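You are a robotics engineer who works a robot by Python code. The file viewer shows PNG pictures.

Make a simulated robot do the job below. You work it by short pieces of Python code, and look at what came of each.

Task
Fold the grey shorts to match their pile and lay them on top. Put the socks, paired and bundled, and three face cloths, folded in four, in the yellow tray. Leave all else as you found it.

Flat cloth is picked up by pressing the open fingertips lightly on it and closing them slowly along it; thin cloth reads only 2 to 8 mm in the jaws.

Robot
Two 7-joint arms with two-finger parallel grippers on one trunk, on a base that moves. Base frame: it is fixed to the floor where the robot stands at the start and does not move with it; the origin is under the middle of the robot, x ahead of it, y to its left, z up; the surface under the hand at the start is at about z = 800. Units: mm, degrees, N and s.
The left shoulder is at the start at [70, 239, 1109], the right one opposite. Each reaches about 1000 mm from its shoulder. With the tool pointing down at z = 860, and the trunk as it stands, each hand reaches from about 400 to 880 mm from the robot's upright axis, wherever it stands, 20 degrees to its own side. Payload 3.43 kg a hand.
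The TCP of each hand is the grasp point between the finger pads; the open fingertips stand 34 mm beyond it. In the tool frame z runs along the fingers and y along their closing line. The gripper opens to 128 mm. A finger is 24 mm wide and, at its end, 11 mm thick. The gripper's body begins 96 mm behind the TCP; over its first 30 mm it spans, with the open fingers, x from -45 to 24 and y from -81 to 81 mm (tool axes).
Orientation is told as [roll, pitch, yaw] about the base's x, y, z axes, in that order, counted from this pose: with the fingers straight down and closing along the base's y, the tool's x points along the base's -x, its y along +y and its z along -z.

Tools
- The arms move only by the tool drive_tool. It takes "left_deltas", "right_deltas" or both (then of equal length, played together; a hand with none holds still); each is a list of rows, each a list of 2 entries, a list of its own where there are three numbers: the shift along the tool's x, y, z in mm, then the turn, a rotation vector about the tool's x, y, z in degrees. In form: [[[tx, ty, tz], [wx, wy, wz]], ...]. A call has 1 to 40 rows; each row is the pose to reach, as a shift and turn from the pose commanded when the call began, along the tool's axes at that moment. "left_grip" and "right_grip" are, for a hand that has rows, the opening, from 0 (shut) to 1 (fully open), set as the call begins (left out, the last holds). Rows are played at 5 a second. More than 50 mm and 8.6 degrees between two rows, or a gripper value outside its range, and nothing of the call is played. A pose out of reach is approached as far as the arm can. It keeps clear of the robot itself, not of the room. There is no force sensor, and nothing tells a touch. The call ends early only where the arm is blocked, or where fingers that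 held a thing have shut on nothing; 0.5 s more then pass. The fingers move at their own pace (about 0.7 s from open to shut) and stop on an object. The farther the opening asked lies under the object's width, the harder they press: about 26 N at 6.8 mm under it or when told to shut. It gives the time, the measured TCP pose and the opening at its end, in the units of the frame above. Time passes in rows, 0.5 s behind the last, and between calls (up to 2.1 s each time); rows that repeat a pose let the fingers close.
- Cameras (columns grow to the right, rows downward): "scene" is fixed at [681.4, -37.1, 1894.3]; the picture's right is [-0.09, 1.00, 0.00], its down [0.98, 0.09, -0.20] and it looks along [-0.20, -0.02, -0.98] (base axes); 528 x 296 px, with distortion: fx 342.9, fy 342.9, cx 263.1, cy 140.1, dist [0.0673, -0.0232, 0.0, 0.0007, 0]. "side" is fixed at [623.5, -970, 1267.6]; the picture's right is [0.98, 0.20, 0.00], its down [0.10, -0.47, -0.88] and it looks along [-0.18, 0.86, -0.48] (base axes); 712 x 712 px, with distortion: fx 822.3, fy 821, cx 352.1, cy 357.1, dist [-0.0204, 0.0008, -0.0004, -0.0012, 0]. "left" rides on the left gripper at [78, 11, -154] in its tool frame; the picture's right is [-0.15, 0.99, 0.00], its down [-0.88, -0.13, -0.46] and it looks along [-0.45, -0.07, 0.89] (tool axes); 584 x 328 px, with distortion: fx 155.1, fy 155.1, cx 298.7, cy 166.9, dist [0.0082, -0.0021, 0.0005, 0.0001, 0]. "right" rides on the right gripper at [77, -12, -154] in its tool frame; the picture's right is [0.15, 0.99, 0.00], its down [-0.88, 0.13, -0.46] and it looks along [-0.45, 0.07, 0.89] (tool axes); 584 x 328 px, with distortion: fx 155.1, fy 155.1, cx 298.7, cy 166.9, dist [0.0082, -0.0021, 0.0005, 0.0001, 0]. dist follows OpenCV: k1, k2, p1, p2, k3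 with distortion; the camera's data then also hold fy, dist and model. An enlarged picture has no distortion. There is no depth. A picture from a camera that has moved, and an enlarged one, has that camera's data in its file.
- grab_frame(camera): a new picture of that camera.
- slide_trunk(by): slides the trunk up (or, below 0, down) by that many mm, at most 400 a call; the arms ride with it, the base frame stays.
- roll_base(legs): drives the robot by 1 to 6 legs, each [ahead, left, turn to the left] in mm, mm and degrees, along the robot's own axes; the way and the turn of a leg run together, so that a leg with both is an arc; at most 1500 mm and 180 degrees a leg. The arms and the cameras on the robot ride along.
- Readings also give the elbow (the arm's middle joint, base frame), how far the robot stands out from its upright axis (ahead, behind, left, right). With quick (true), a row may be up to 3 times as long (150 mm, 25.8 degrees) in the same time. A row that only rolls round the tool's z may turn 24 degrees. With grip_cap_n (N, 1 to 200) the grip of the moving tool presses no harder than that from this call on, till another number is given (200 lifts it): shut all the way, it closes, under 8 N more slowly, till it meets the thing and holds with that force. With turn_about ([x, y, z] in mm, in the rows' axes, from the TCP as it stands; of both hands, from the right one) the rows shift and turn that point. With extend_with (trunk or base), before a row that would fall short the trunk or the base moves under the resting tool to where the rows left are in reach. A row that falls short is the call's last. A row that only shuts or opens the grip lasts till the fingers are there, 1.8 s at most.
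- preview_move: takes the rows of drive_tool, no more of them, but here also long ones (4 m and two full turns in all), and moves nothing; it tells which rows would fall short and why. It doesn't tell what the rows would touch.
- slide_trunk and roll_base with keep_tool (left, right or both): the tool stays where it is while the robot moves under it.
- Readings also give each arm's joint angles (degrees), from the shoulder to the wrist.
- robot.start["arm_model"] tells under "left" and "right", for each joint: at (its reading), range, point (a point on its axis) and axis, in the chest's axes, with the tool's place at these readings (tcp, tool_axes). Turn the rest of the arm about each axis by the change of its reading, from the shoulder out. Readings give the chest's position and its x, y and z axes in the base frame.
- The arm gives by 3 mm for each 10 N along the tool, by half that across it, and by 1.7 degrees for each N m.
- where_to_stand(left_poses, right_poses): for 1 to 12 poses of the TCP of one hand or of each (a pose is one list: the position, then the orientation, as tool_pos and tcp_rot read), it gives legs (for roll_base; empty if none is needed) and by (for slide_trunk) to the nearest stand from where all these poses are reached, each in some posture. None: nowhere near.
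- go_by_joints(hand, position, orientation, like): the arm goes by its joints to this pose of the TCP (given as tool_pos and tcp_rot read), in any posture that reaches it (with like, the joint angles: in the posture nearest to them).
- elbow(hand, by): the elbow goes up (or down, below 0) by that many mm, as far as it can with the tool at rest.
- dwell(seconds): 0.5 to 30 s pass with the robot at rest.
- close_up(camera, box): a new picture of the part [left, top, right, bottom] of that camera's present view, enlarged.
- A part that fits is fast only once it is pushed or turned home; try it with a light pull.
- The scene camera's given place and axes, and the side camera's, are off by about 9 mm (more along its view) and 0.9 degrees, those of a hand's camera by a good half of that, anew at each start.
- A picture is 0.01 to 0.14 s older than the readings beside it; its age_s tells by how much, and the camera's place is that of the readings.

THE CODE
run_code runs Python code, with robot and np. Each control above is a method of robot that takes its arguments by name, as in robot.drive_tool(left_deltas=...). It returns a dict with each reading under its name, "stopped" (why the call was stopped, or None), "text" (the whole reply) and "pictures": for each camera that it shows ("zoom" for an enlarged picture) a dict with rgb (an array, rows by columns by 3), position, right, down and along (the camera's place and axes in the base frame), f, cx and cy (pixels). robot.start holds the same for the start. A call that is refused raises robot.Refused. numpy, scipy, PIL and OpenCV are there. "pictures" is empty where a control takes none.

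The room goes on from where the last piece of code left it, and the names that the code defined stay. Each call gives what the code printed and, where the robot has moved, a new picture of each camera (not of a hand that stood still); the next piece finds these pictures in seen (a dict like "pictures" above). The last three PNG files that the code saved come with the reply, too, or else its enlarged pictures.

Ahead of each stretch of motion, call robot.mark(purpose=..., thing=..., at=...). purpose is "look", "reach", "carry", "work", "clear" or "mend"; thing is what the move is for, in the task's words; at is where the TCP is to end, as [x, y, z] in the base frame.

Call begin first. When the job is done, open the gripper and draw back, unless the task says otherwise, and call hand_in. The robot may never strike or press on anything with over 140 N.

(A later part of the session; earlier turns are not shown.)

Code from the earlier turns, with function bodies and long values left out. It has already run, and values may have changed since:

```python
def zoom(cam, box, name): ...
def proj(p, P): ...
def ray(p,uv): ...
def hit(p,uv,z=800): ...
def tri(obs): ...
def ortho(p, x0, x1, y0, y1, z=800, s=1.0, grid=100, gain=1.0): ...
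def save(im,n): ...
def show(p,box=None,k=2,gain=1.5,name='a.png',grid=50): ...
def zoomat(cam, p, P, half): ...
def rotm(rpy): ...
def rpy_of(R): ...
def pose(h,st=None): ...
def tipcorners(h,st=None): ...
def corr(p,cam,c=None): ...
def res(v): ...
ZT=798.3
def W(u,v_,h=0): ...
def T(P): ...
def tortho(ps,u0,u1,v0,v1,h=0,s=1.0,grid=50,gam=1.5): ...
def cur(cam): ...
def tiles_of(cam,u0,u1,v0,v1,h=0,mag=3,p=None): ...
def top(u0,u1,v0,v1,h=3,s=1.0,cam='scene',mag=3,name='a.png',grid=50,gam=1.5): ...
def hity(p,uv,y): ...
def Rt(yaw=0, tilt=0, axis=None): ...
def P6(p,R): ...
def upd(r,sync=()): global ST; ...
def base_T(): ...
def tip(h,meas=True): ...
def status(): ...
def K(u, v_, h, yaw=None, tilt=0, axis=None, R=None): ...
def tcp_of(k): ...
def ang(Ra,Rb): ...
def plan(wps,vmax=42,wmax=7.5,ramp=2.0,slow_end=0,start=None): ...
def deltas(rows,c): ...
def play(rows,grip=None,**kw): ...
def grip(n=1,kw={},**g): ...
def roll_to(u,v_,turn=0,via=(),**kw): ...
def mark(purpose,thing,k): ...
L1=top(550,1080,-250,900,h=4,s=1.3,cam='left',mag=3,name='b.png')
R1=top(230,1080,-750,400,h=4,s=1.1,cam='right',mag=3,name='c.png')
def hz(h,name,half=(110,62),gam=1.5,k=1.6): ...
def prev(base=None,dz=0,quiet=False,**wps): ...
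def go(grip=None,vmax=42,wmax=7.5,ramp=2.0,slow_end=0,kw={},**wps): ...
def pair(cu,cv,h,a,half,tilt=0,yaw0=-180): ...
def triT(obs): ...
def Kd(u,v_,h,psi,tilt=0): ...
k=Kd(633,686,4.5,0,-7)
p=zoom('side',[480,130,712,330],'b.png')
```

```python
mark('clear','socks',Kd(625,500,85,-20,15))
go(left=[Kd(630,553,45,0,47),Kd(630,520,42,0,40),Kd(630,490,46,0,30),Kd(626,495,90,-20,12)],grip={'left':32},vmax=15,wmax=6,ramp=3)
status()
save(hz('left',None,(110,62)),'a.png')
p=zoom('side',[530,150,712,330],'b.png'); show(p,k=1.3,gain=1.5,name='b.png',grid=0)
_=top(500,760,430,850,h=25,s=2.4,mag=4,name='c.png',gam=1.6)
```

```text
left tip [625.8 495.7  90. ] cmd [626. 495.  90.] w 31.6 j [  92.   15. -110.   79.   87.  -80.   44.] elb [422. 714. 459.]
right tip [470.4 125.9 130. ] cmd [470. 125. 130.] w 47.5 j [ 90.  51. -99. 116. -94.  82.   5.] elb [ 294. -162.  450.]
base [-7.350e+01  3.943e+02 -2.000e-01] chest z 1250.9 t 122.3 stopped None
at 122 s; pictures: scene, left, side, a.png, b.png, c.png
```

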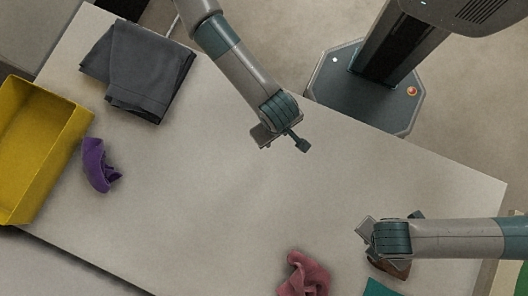

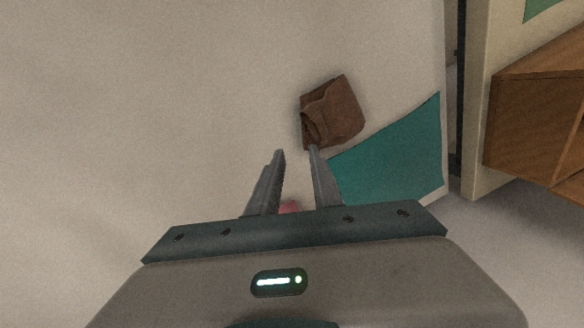

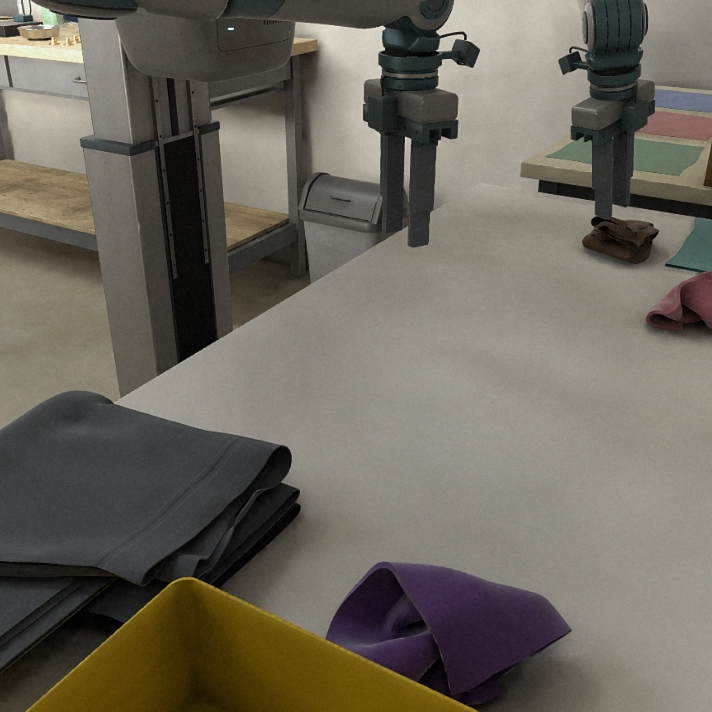

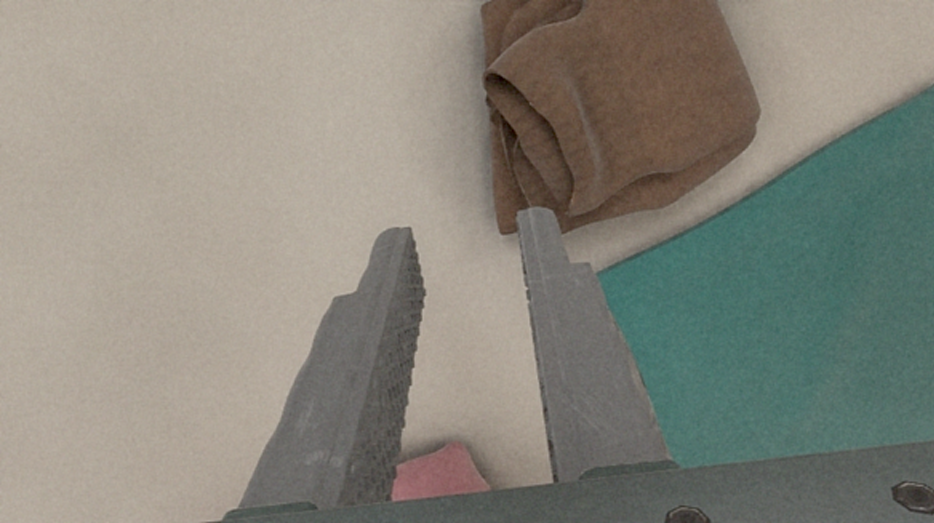

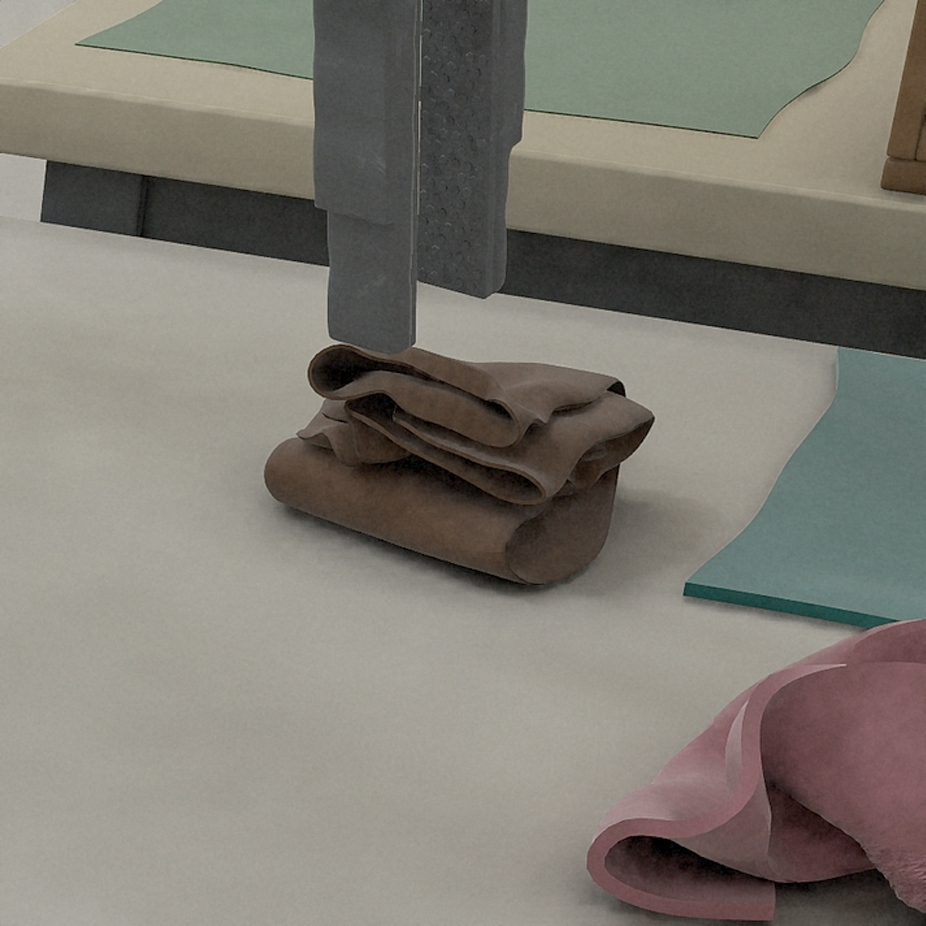

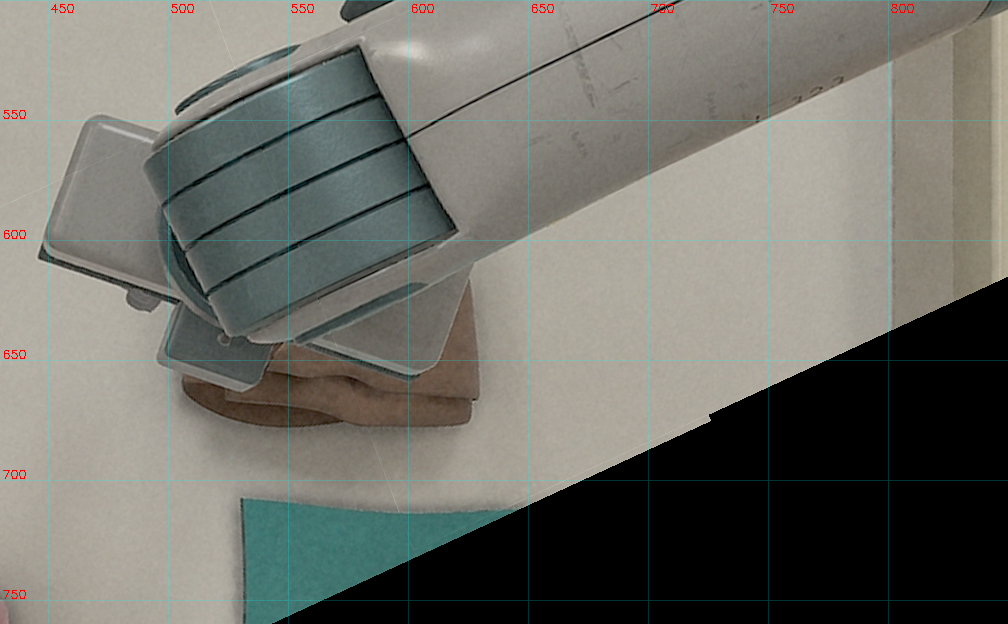

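```python
k=Kd(628,578,3,-90)
prev(base=(130,340,0),right=[Kd(628,578,90,-90),k])
prev(base=(130,-70,0),right=[Kd(800,-450,160,-90),Kd(905,-552,150,-90),Kd(905,-552,9,-90)])
mark('reach','sock bundle',k)
roll_to(130,340,0)
go(left=[Kd(800,580,150,-50),Kd(770,690,200,-80)],right=[Kd(650,300,120,-105),Kd(628,570,85,-90)],grip={'right':124})
status()
_=top(530,730,470,700,h=20,s=4,mag=4,cam='right',name='a.png',gam=1.6)
```

```text
every row is in reach
every row is in reach
left tip [770.6 689.8 199.5] cmd [770. 690. 200.] w 31.6 j [ 101.   51. -103.   94.   96.  -85.  -38.] elb [494. 888. 499.]
right tip [627.5 569.8  84.3] cmd [628. 570.  85.] w 124.0 j [ 84. -14. -98.  78. -95.  83.   2.] elb [605. 233. 403.]
base [131.5 337.5  -0.5] chest z 1250.3 t 129.2 stopped None
at 129 s; pictures: scene, right, left, side, a.png
```

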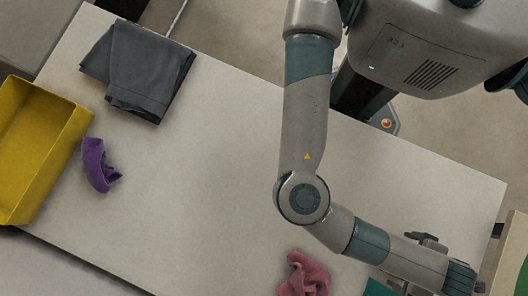

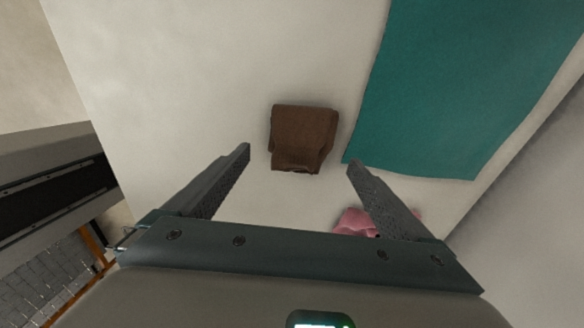

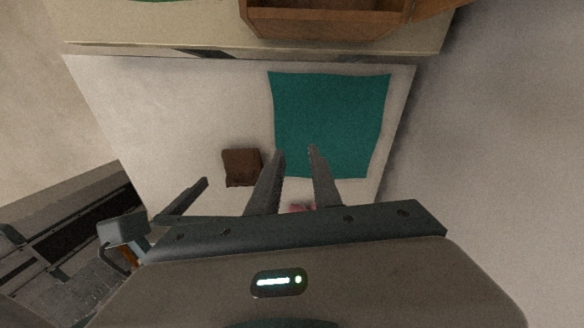

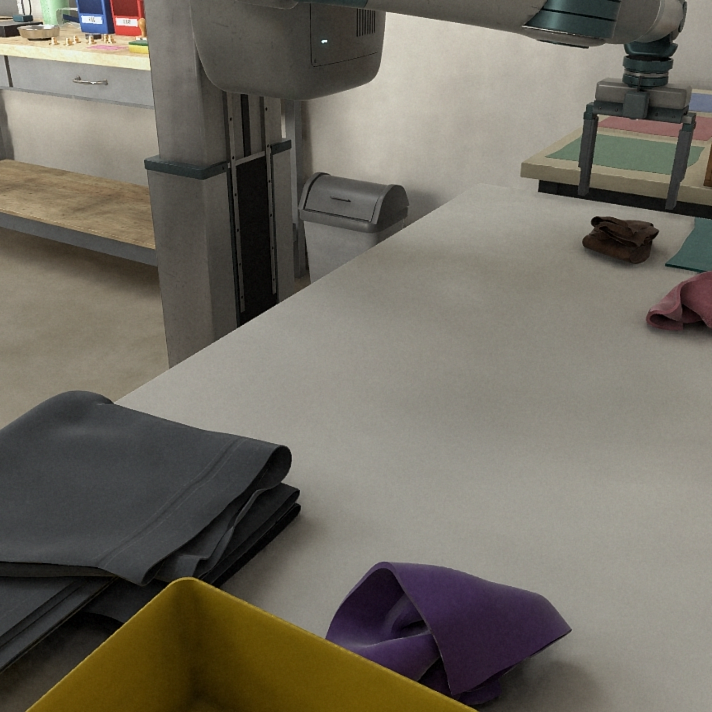

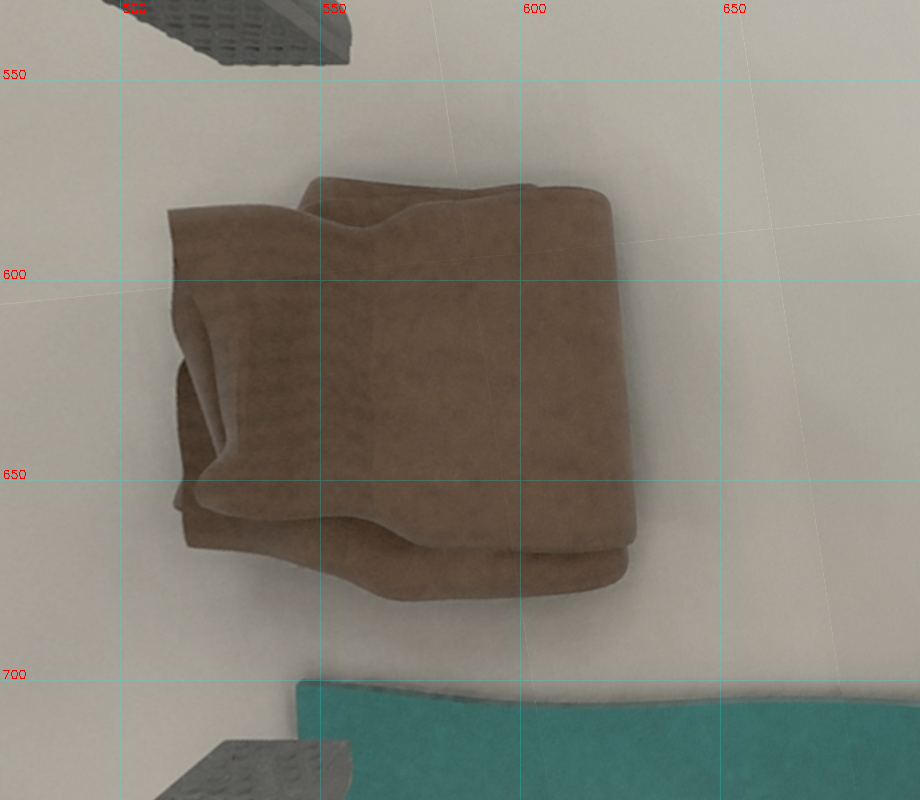

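```python
k=Kd(628,576,3.5,-90)
go(right=[Kd(628,575,55,-90),k],vmax=25,slow_end=3)
mark('work','sock bundle, grip',k)
grip(6,right=30,kw={'grip_cap_n':20})
status()
mark('carry','sock bundle',Kd(905,-552,12,-90))
go(right=[Kd(628,574,40,-90),Kd(640,500,130,-90)],vmax=30)
status()
save(hz('right',None,(110,62)),'a.png')
p=zoom('side',[530,100,712,330],'b.png'); show(p,k=1.3,gain=1.5,name='b.png',grid=0)
```

```text
left tip [770.4 689.7 199.6] cmd [770. 690. 200.] w 31.6 j [ 101.   51. -103.   94.   96.  -85.  -38.] elb [494. 888. 499.]
right tip [627.6 575.6   3. ] cmd [628.  576.    3.5] w 31.0 j [  77.  -16. -103.   72.  -99.   78.    0.] elb [591. 247. 354.]
base [131.5 337.4  -0.5] chest z 1250.3 t 134.7 stopped None
left tip [770.5 689.8 199.5] cmd [770. 690. 200.] w 31.6 j [ 101.   51. -103.   94.   96.  -85.  -38.] elb [493. 889. 499.]
right tip [639.6 500.2 129.8] cmd [640. 500. 130.] w 30.8 j [ 88.  -4. -95.  89. -92.  85.   4.] elb [625. 162. 434.]
base [131.5 337.5  -0.5] chest z 1250.3 t 136.8 stopped None
at 137 s; pictures: scene, right, side, a.png, b.png
```

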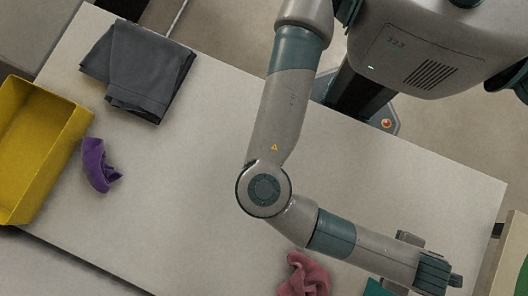

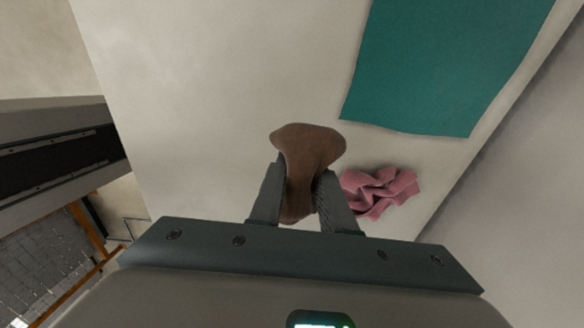

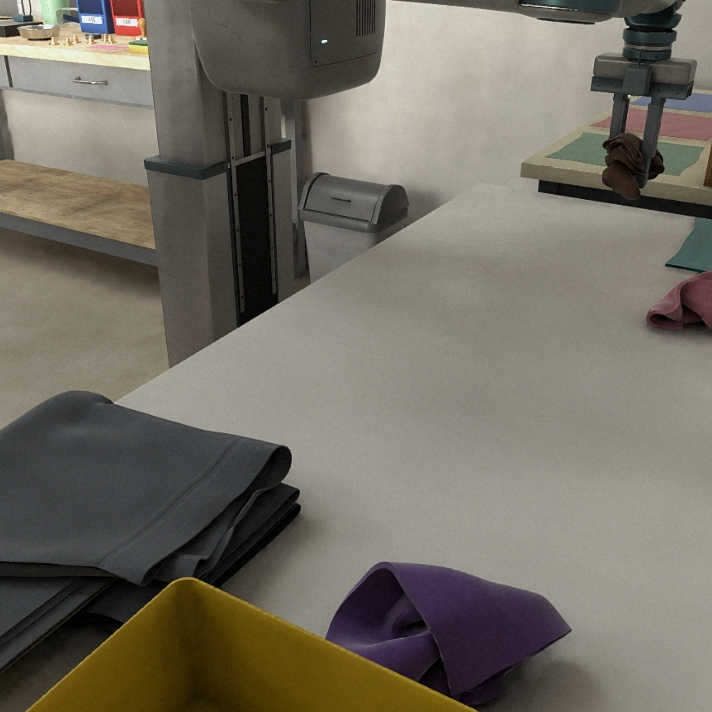

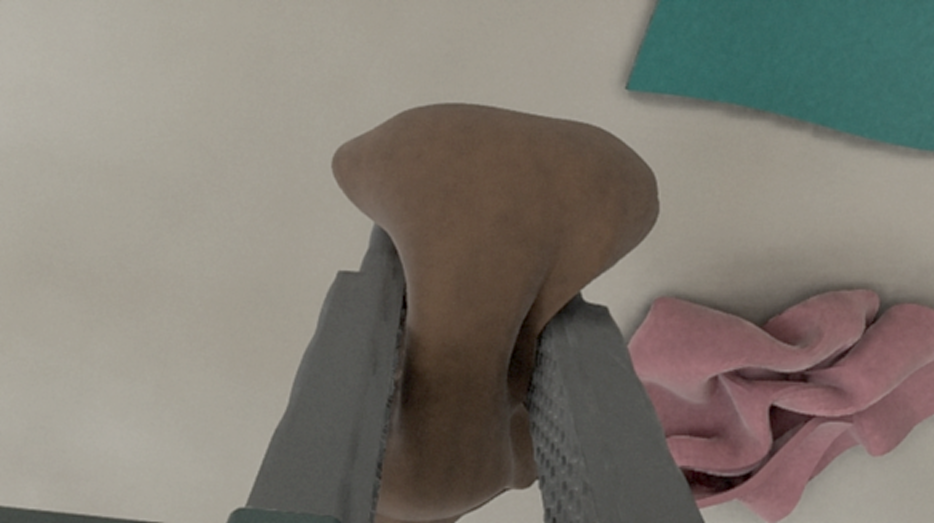

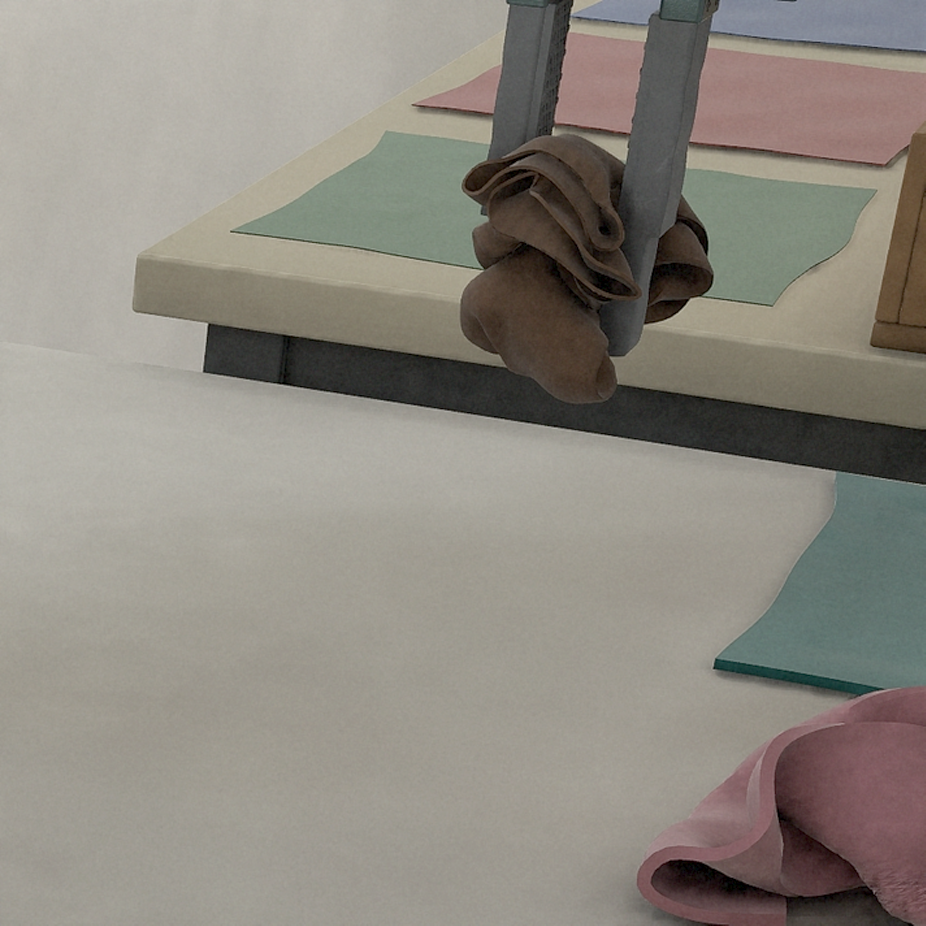

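```python
roll_to(135,-70,0)
go(right=[Kd(740,-200,175,-90),Kd(860,-470,175,-90),Kd(905,-552,150,-90)],grip={'right':26},vmax=42,ramp=3)
status()
_=top(560,1050,-750,-380,h=113,s=2,mag=2,cam='right',name='a.png',gam=1.3)
_=top(560,1050,-750,-380,h=3,s=2,mag=2,cam='right',name='b.png',gam=1.3)
```

```text
left tip [772.  293.5 199.6] cmd [771.9 294.7 199.2] w 31.6 j [ 101.   51. -103.   94.   96.  -85.  -38.] elb [491. 490. 497.]
right tip [ 905.3 -552.5  148.9] cmd [ 905. -552.  150.] w 25.3 j [ 89.  40. -93.  46. -88.  87. -84.] elb [ 562. -555.  441.]
base [139.9 -68.8   0.7] chest z 1247.4 t 145.7 stopped None
at 146 s; pictures: scene, right, left, side, a.png, b.png
```

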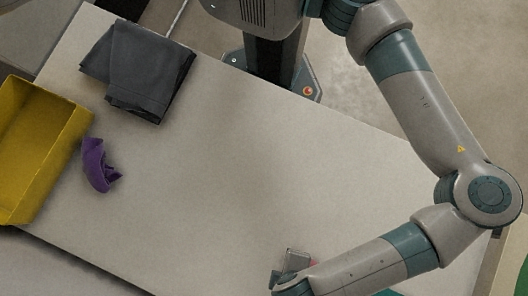

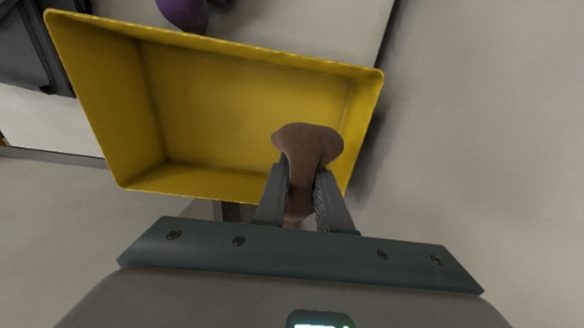

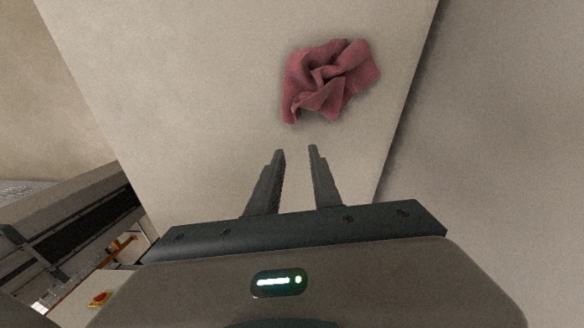

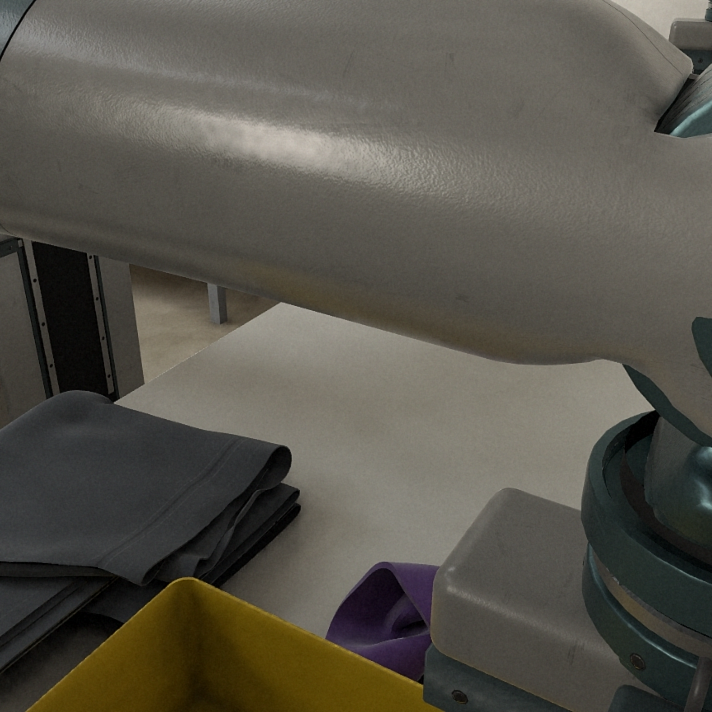

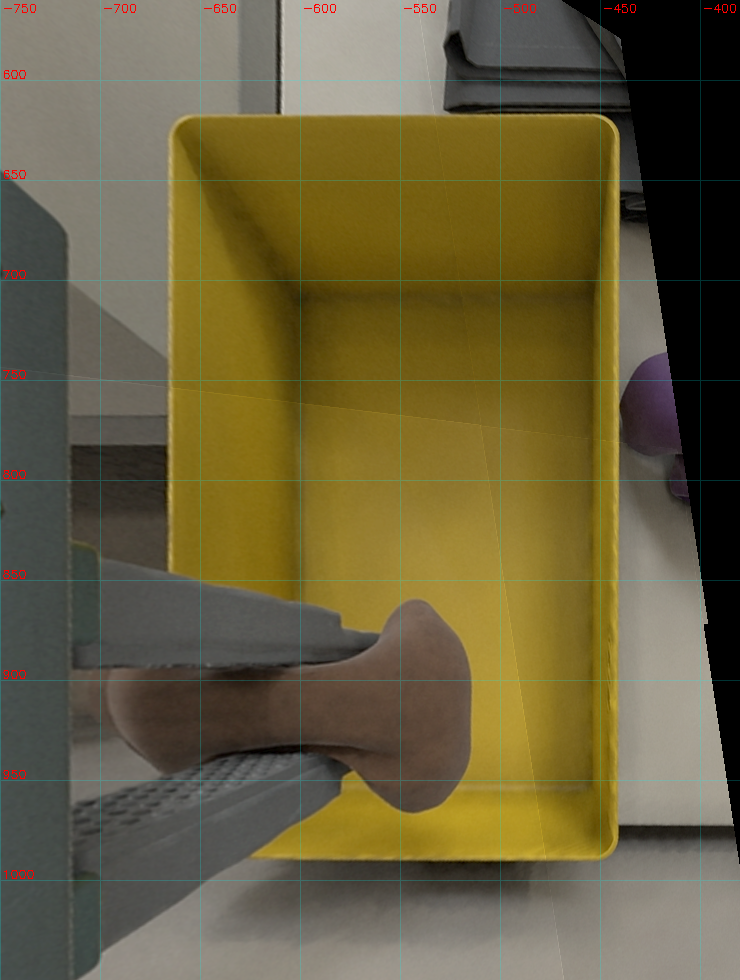

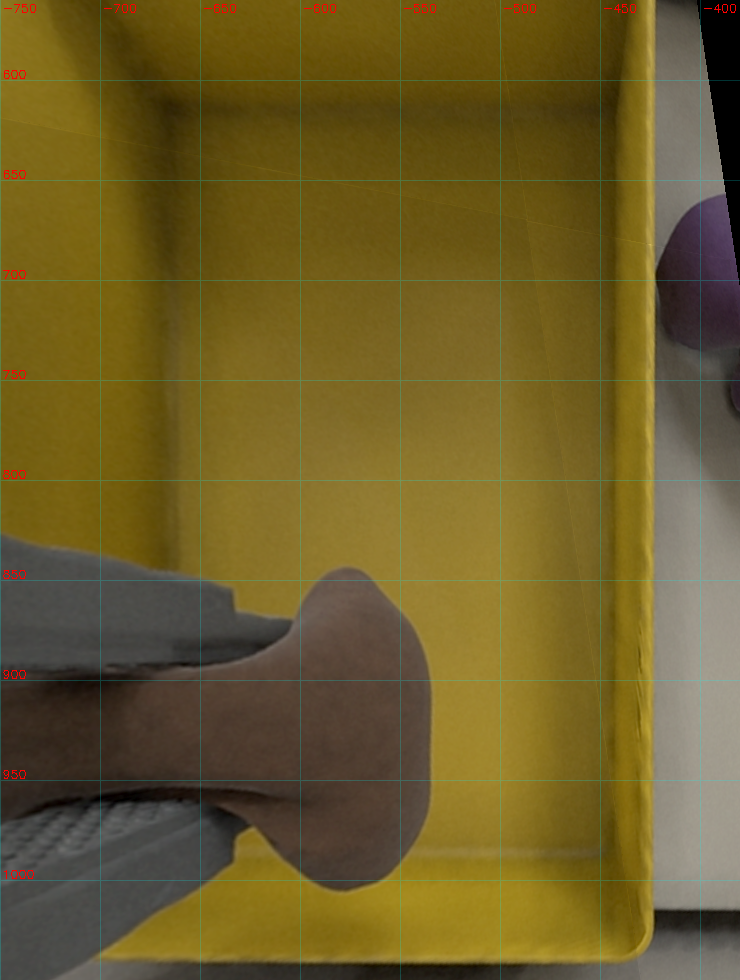

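```python
PK1=top(690,990,260,520,h=20,s=4,mag=5,cam='left',name='c.png',gam=1.5)
k=Kd(920,-570,10,-90)
mark('carry','sock bundle',k)
go(right=[Kd(918,-568,90,-90),k],vmax=30,slow_end=4)
mark('clear','sock bundle',Kd(900,-550,150,-90))
grip(3,right=84)
go(right=[Kd(920,-570,95,-90),Kd(895,-540,150,-90),Kd(800,-430,160,-90)],vmax=35,ramp=3)
status()
_=top(600,1000,-700,-400,h=20,s=2.4,mag=3,cam='right',name='a.png',gam=1.3)
PU1=top(630,880,-470,-220,h=25,s=4,mag=4,cam='right',name='b.png',gam=1.8)
```

```text
Traceback (most recent call last):
  File "code55", line 5, in <module>
    go(right=[Kd(918,-568,90,-90),k],vmax=30,slow_end=4)
    ~~^^^^^^^^^^^^^^^^^^^^^^^^^^^^^^^^^^^^^^^^^^^^^^^^^^
  File "code33", line 19, in go
    if 'every row is in reach' not in t: raise RuntimeError('not played: '+t)
                                         ^^^^^^^^^^^^^^^^^^^^^^^^^^^^^^^^^^^^
RuntimeError: not played: right hand would fall short: row 7, 8 (row 7: the arm is stretched; short by 12.0 mm and 0.0 degrees; the last pose is in reach with the trunk moved by -50.0 mm; with extend_with the robot looks for a place from which the rows are in reach)
at 146 s; pictures: scene, side, c.png
```

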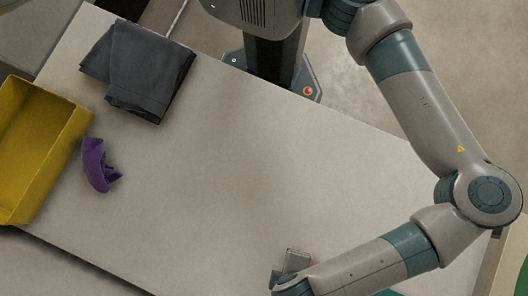

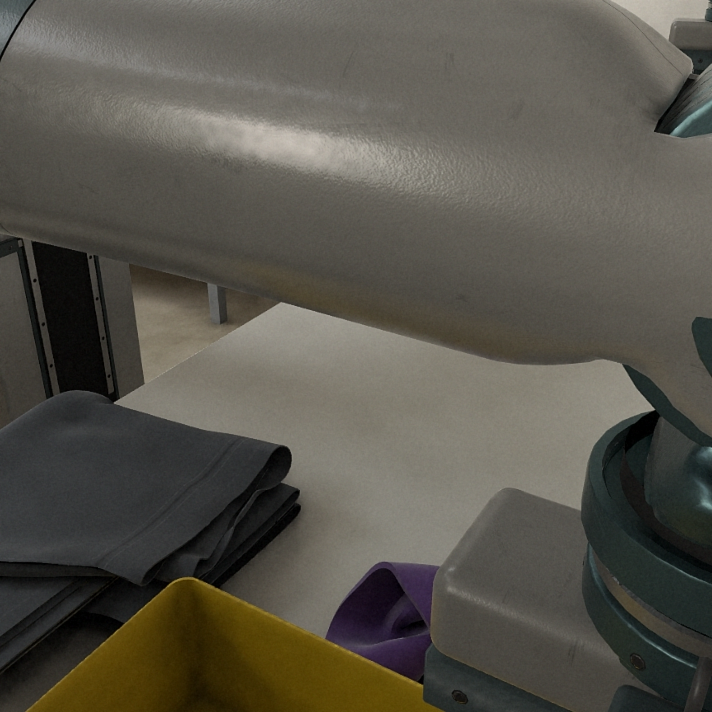

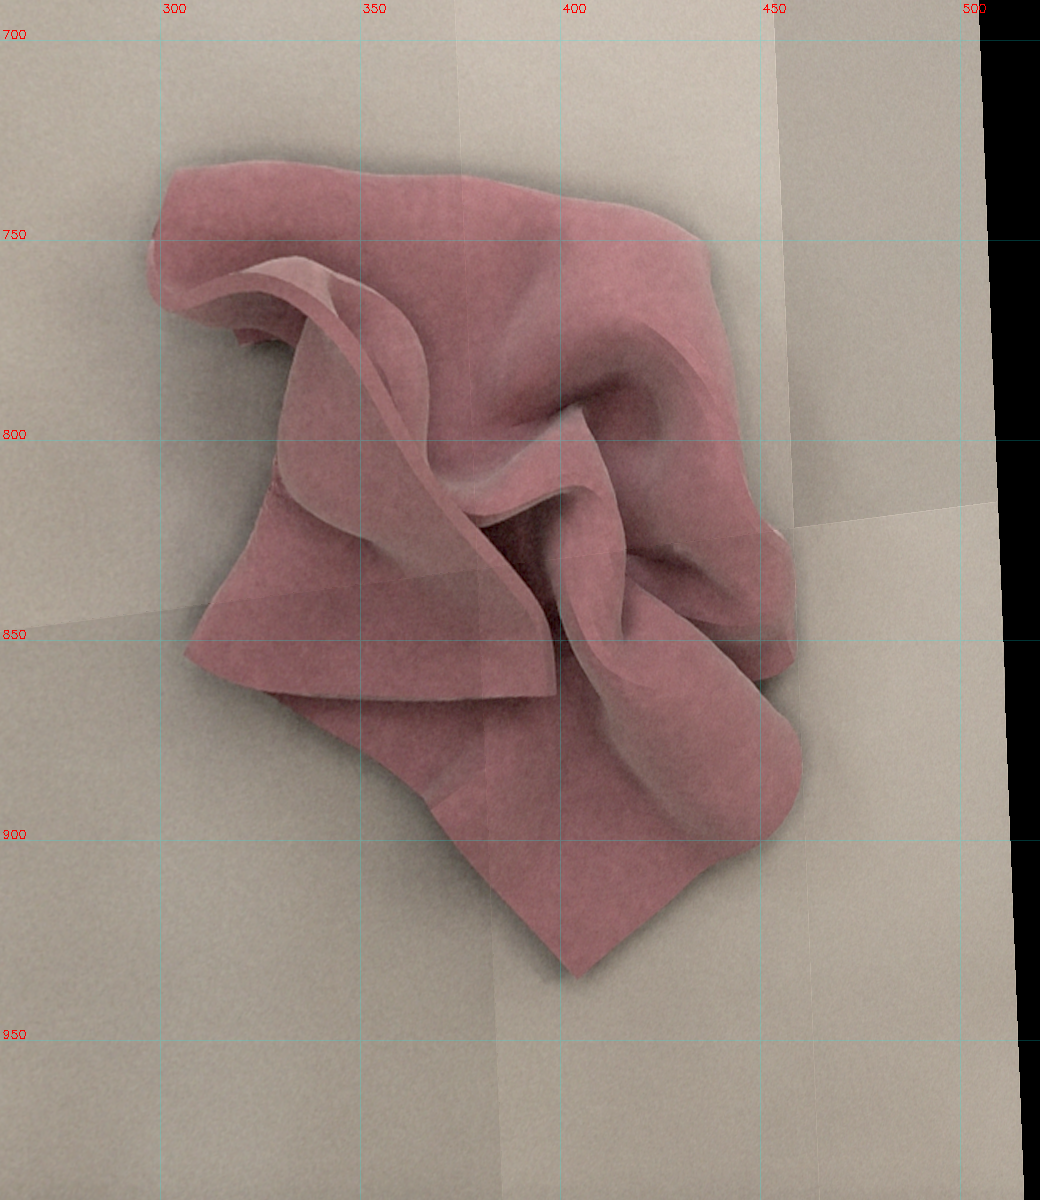

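```python
k=Kd(918,-568,13,-90,7)
mark('carry','sock bundle',k)
go(right=[Kd(914,-565,90,-90,5),k],vmax=30,slow_end=4)
mark('clear','sock bundle',Kd(900,-550,150,-90))
grip(3,right=84)
go(right=[Kd(910,-568,95,-90,6),Kd(890,-540,150,-90,3),Kd(800,-430,160,-90)],vmax=35,ramp=3)
status()
_=top(600,1000,-700,-400,h=20,s=2.4,mag=3,cam='right',name='a.png',gam=1.3)
PU1=top(630,880,-470,-220,h=25,s=4,mag=4,cam='right',name='b.png',gam=1.8)
```

```text
left tip [772.1 293.5 199.5] cmd [771.9 294.7 199.2] w 31.6 j [ 100.   51. -103.   94.   96.  -85.  -38.] elb [492. 489. 499.]
right tip [ 799.9 -430.3  159.1] cmd [ 800. -430.  160.] w 84.1 j [ 90.  51. -93.  89. -90.  87. -51.] elb [ 511. -615.  451.]
base [139.9 -68.8   0.7] chest z 1250.4 t 151.9 stopped None
at 152 s; pictures: scene, right, side, a.png, b.png
```

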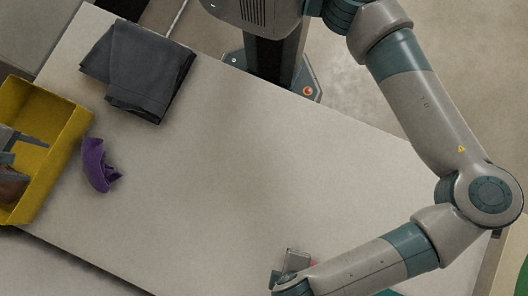

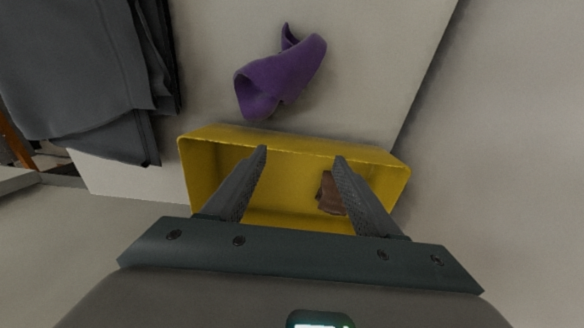

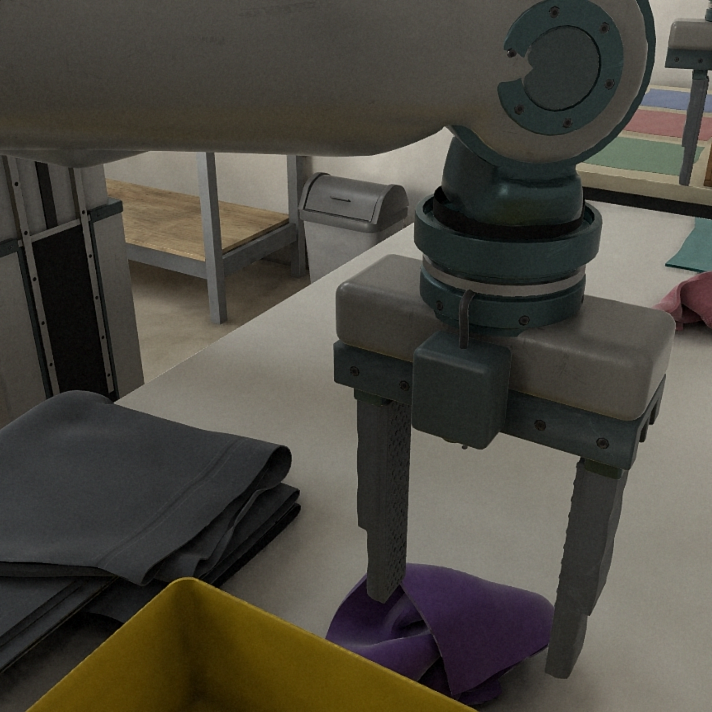

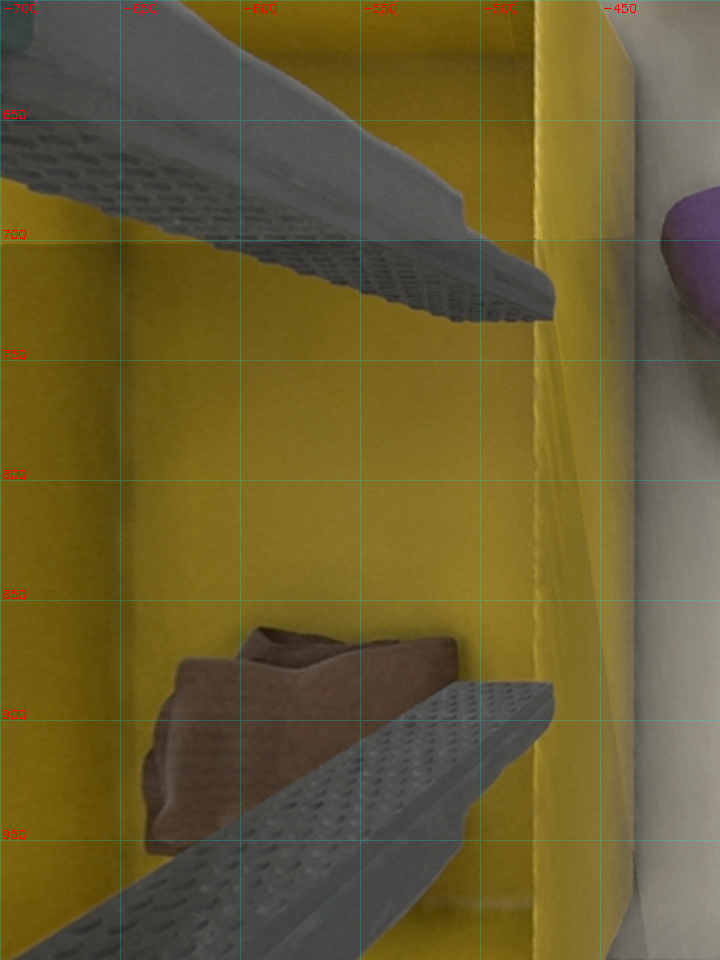

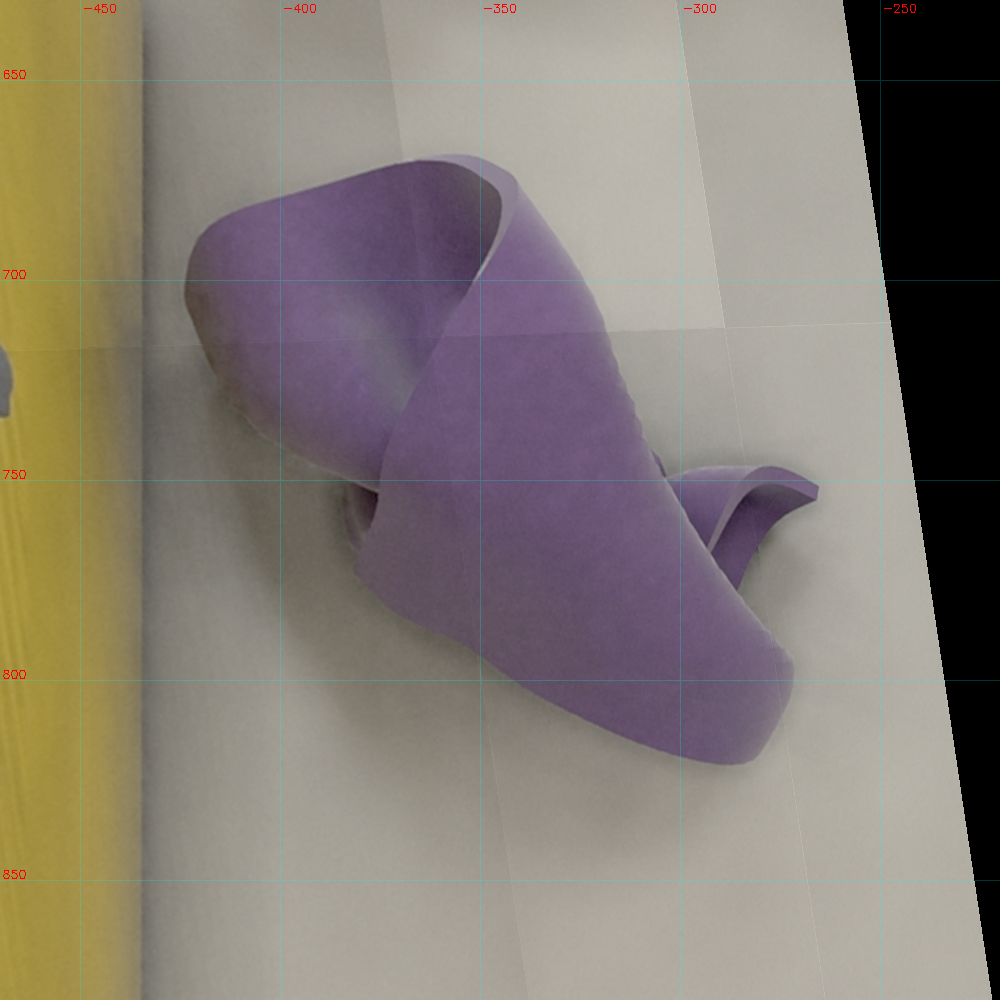

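```python
ZS=corr(zoom('scene',[70,128,140,200],'a.png'),'scene'); show(ZS,k=2.5,gain=2.0,name='a.png',grid=25)
ZD=corr(zoom('side',[315,500,585,712],'b.png'),'side'); show(ZD,k=1.4,gain=2.0,name='b.png',grid=50)
ZR=corr(zoom('right',[215,12,345,130],'c.png'),'right'); show(ZR,k=2.2,gain=2.0,name='c.png',grid=25)
```

```text
at 152 s; pictures: a.png, b.png, c.png
```

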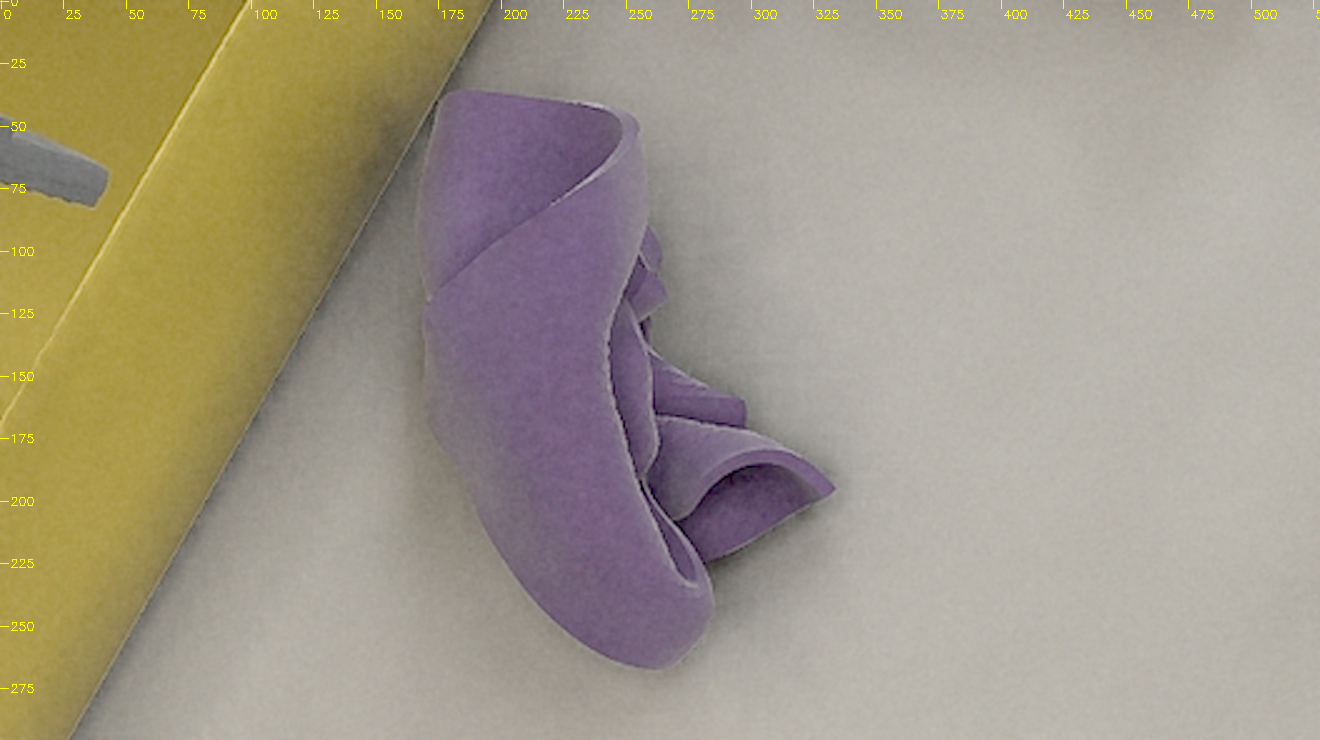

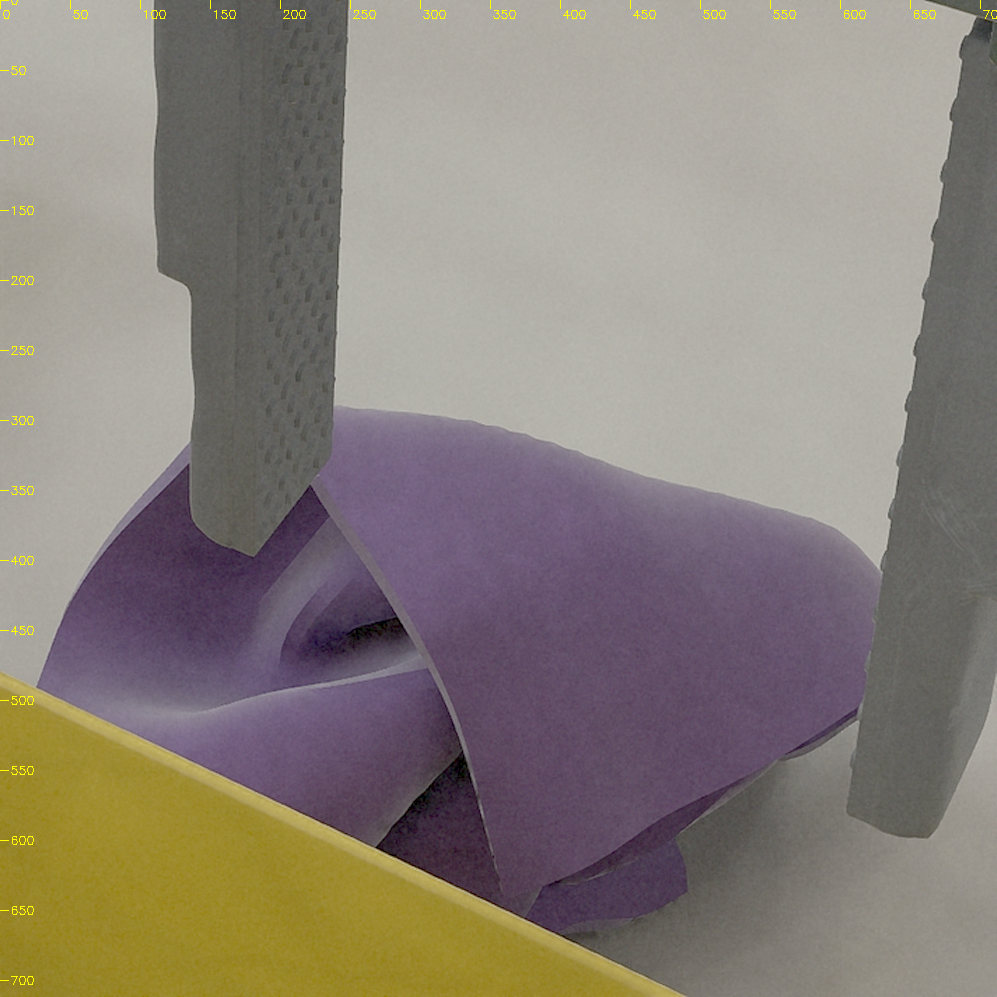

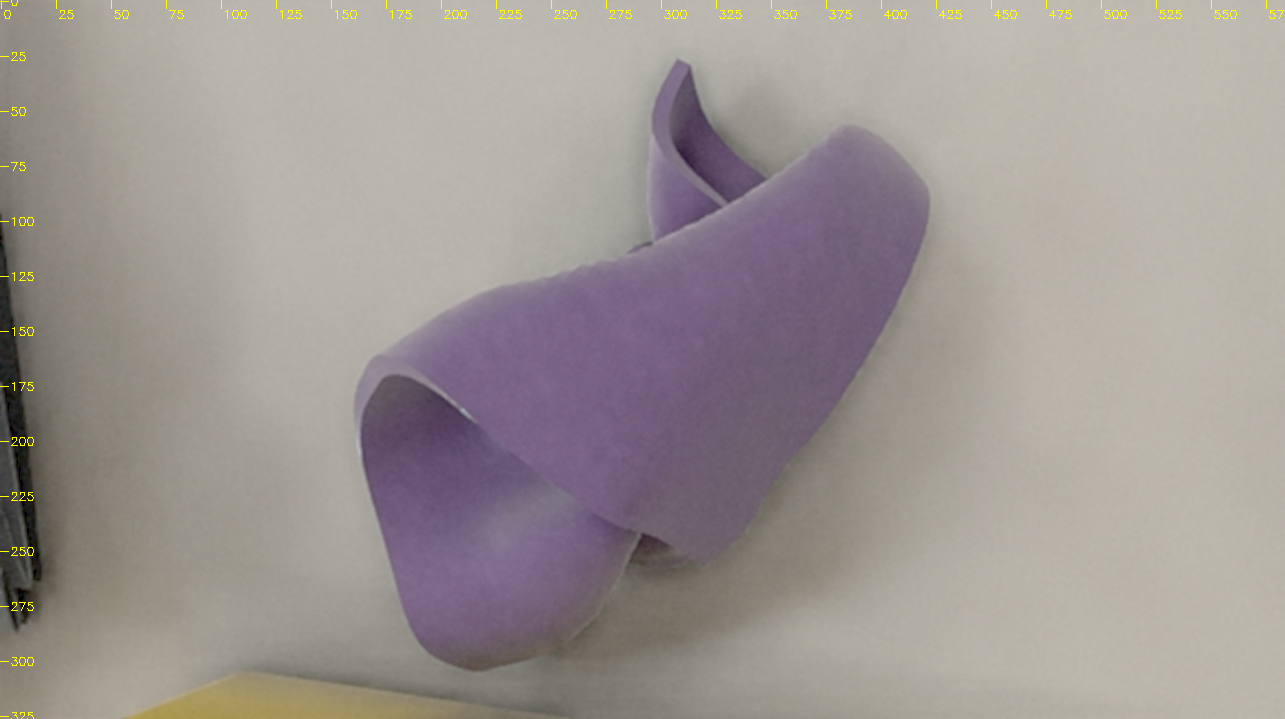

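```python
print('C1',triT([(ZS,(333,194)),(ZR,(311,27))]))
print('C2',triT([(ZD,(360,642)),(ZR,(320,256))]))
# epipolar match along the rising edge of corner 1
def curve3d(pa,A,pb,B,n=60):
    B=np.array(B,float); t=np.linspace(0,len(B)-1,n*4); Bi=np.stack([np.interp(t,np.arange(len(B)),B[:,i]) for i in (0,1)],1)
    for a in A:
        c=[(sum(tri([(pa,a),(pb,b)])[1]),tuple(b)) for b in Bi]; e,b=min(c); print(a,np.round(b),triT([(pa,a),(pb,b)]))
curve3d(ZS,[(322,187),(310,182),(300,182),(288,188),(280,197),(273,206)],ZR,[(310,27),(302,40),(299,55),(303,68),(315,81),(330,93)])
print('bottom edge',[np.round(T(hit(ZS,uv,ZT+4)),0) for uv in [(333,194),(315,206),(283,224)]])
import pickle
for nm,ps in (('L1',L1),('R1',R1)):
    im=tortho(ps,640,900,-520,-200,h=20,s=3,gam=2); save(im,{'L1':'a.png','R1':'b.png'}[nm])
```

```text
C1 (array([ 751.9, -262.7,   15. ]), array([0.6, 0.6]))
C2 (array([ 773.7, -380.2,   36.3]), array([0.4, 0.4]))
(322, 187) [308.  74.] (array([ 751.6, -280. ,   -1.5]), array([0., 0.]))
(310, 182) [300.  48.] (array([ 749.3, -276.4,   30.4]), array([0., 0.]))
(300, 182) [302.  42.] (array([ 751.2, -277.2,   43.8]), array([0., 0.]))
(288, 188) [317.  83.] (array([ 760.2, -290. ,   28.4]), array([0., 0.]))
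(280, 197) [330.  93.] (array([ 768.3, -293. ,   26.6]), array([0.5, 0.5]))
(273, 206) [330.  93.] (array([ 772.2, -293.1,   31.7]), array([4.2, 4.2]))
bottom edge [array([ 752., -267.,    4.]), array([ 766., -275.,    4.]), array([ 788., -291.,    4.])]
at 152 s; pictures: a.png, b.png
```

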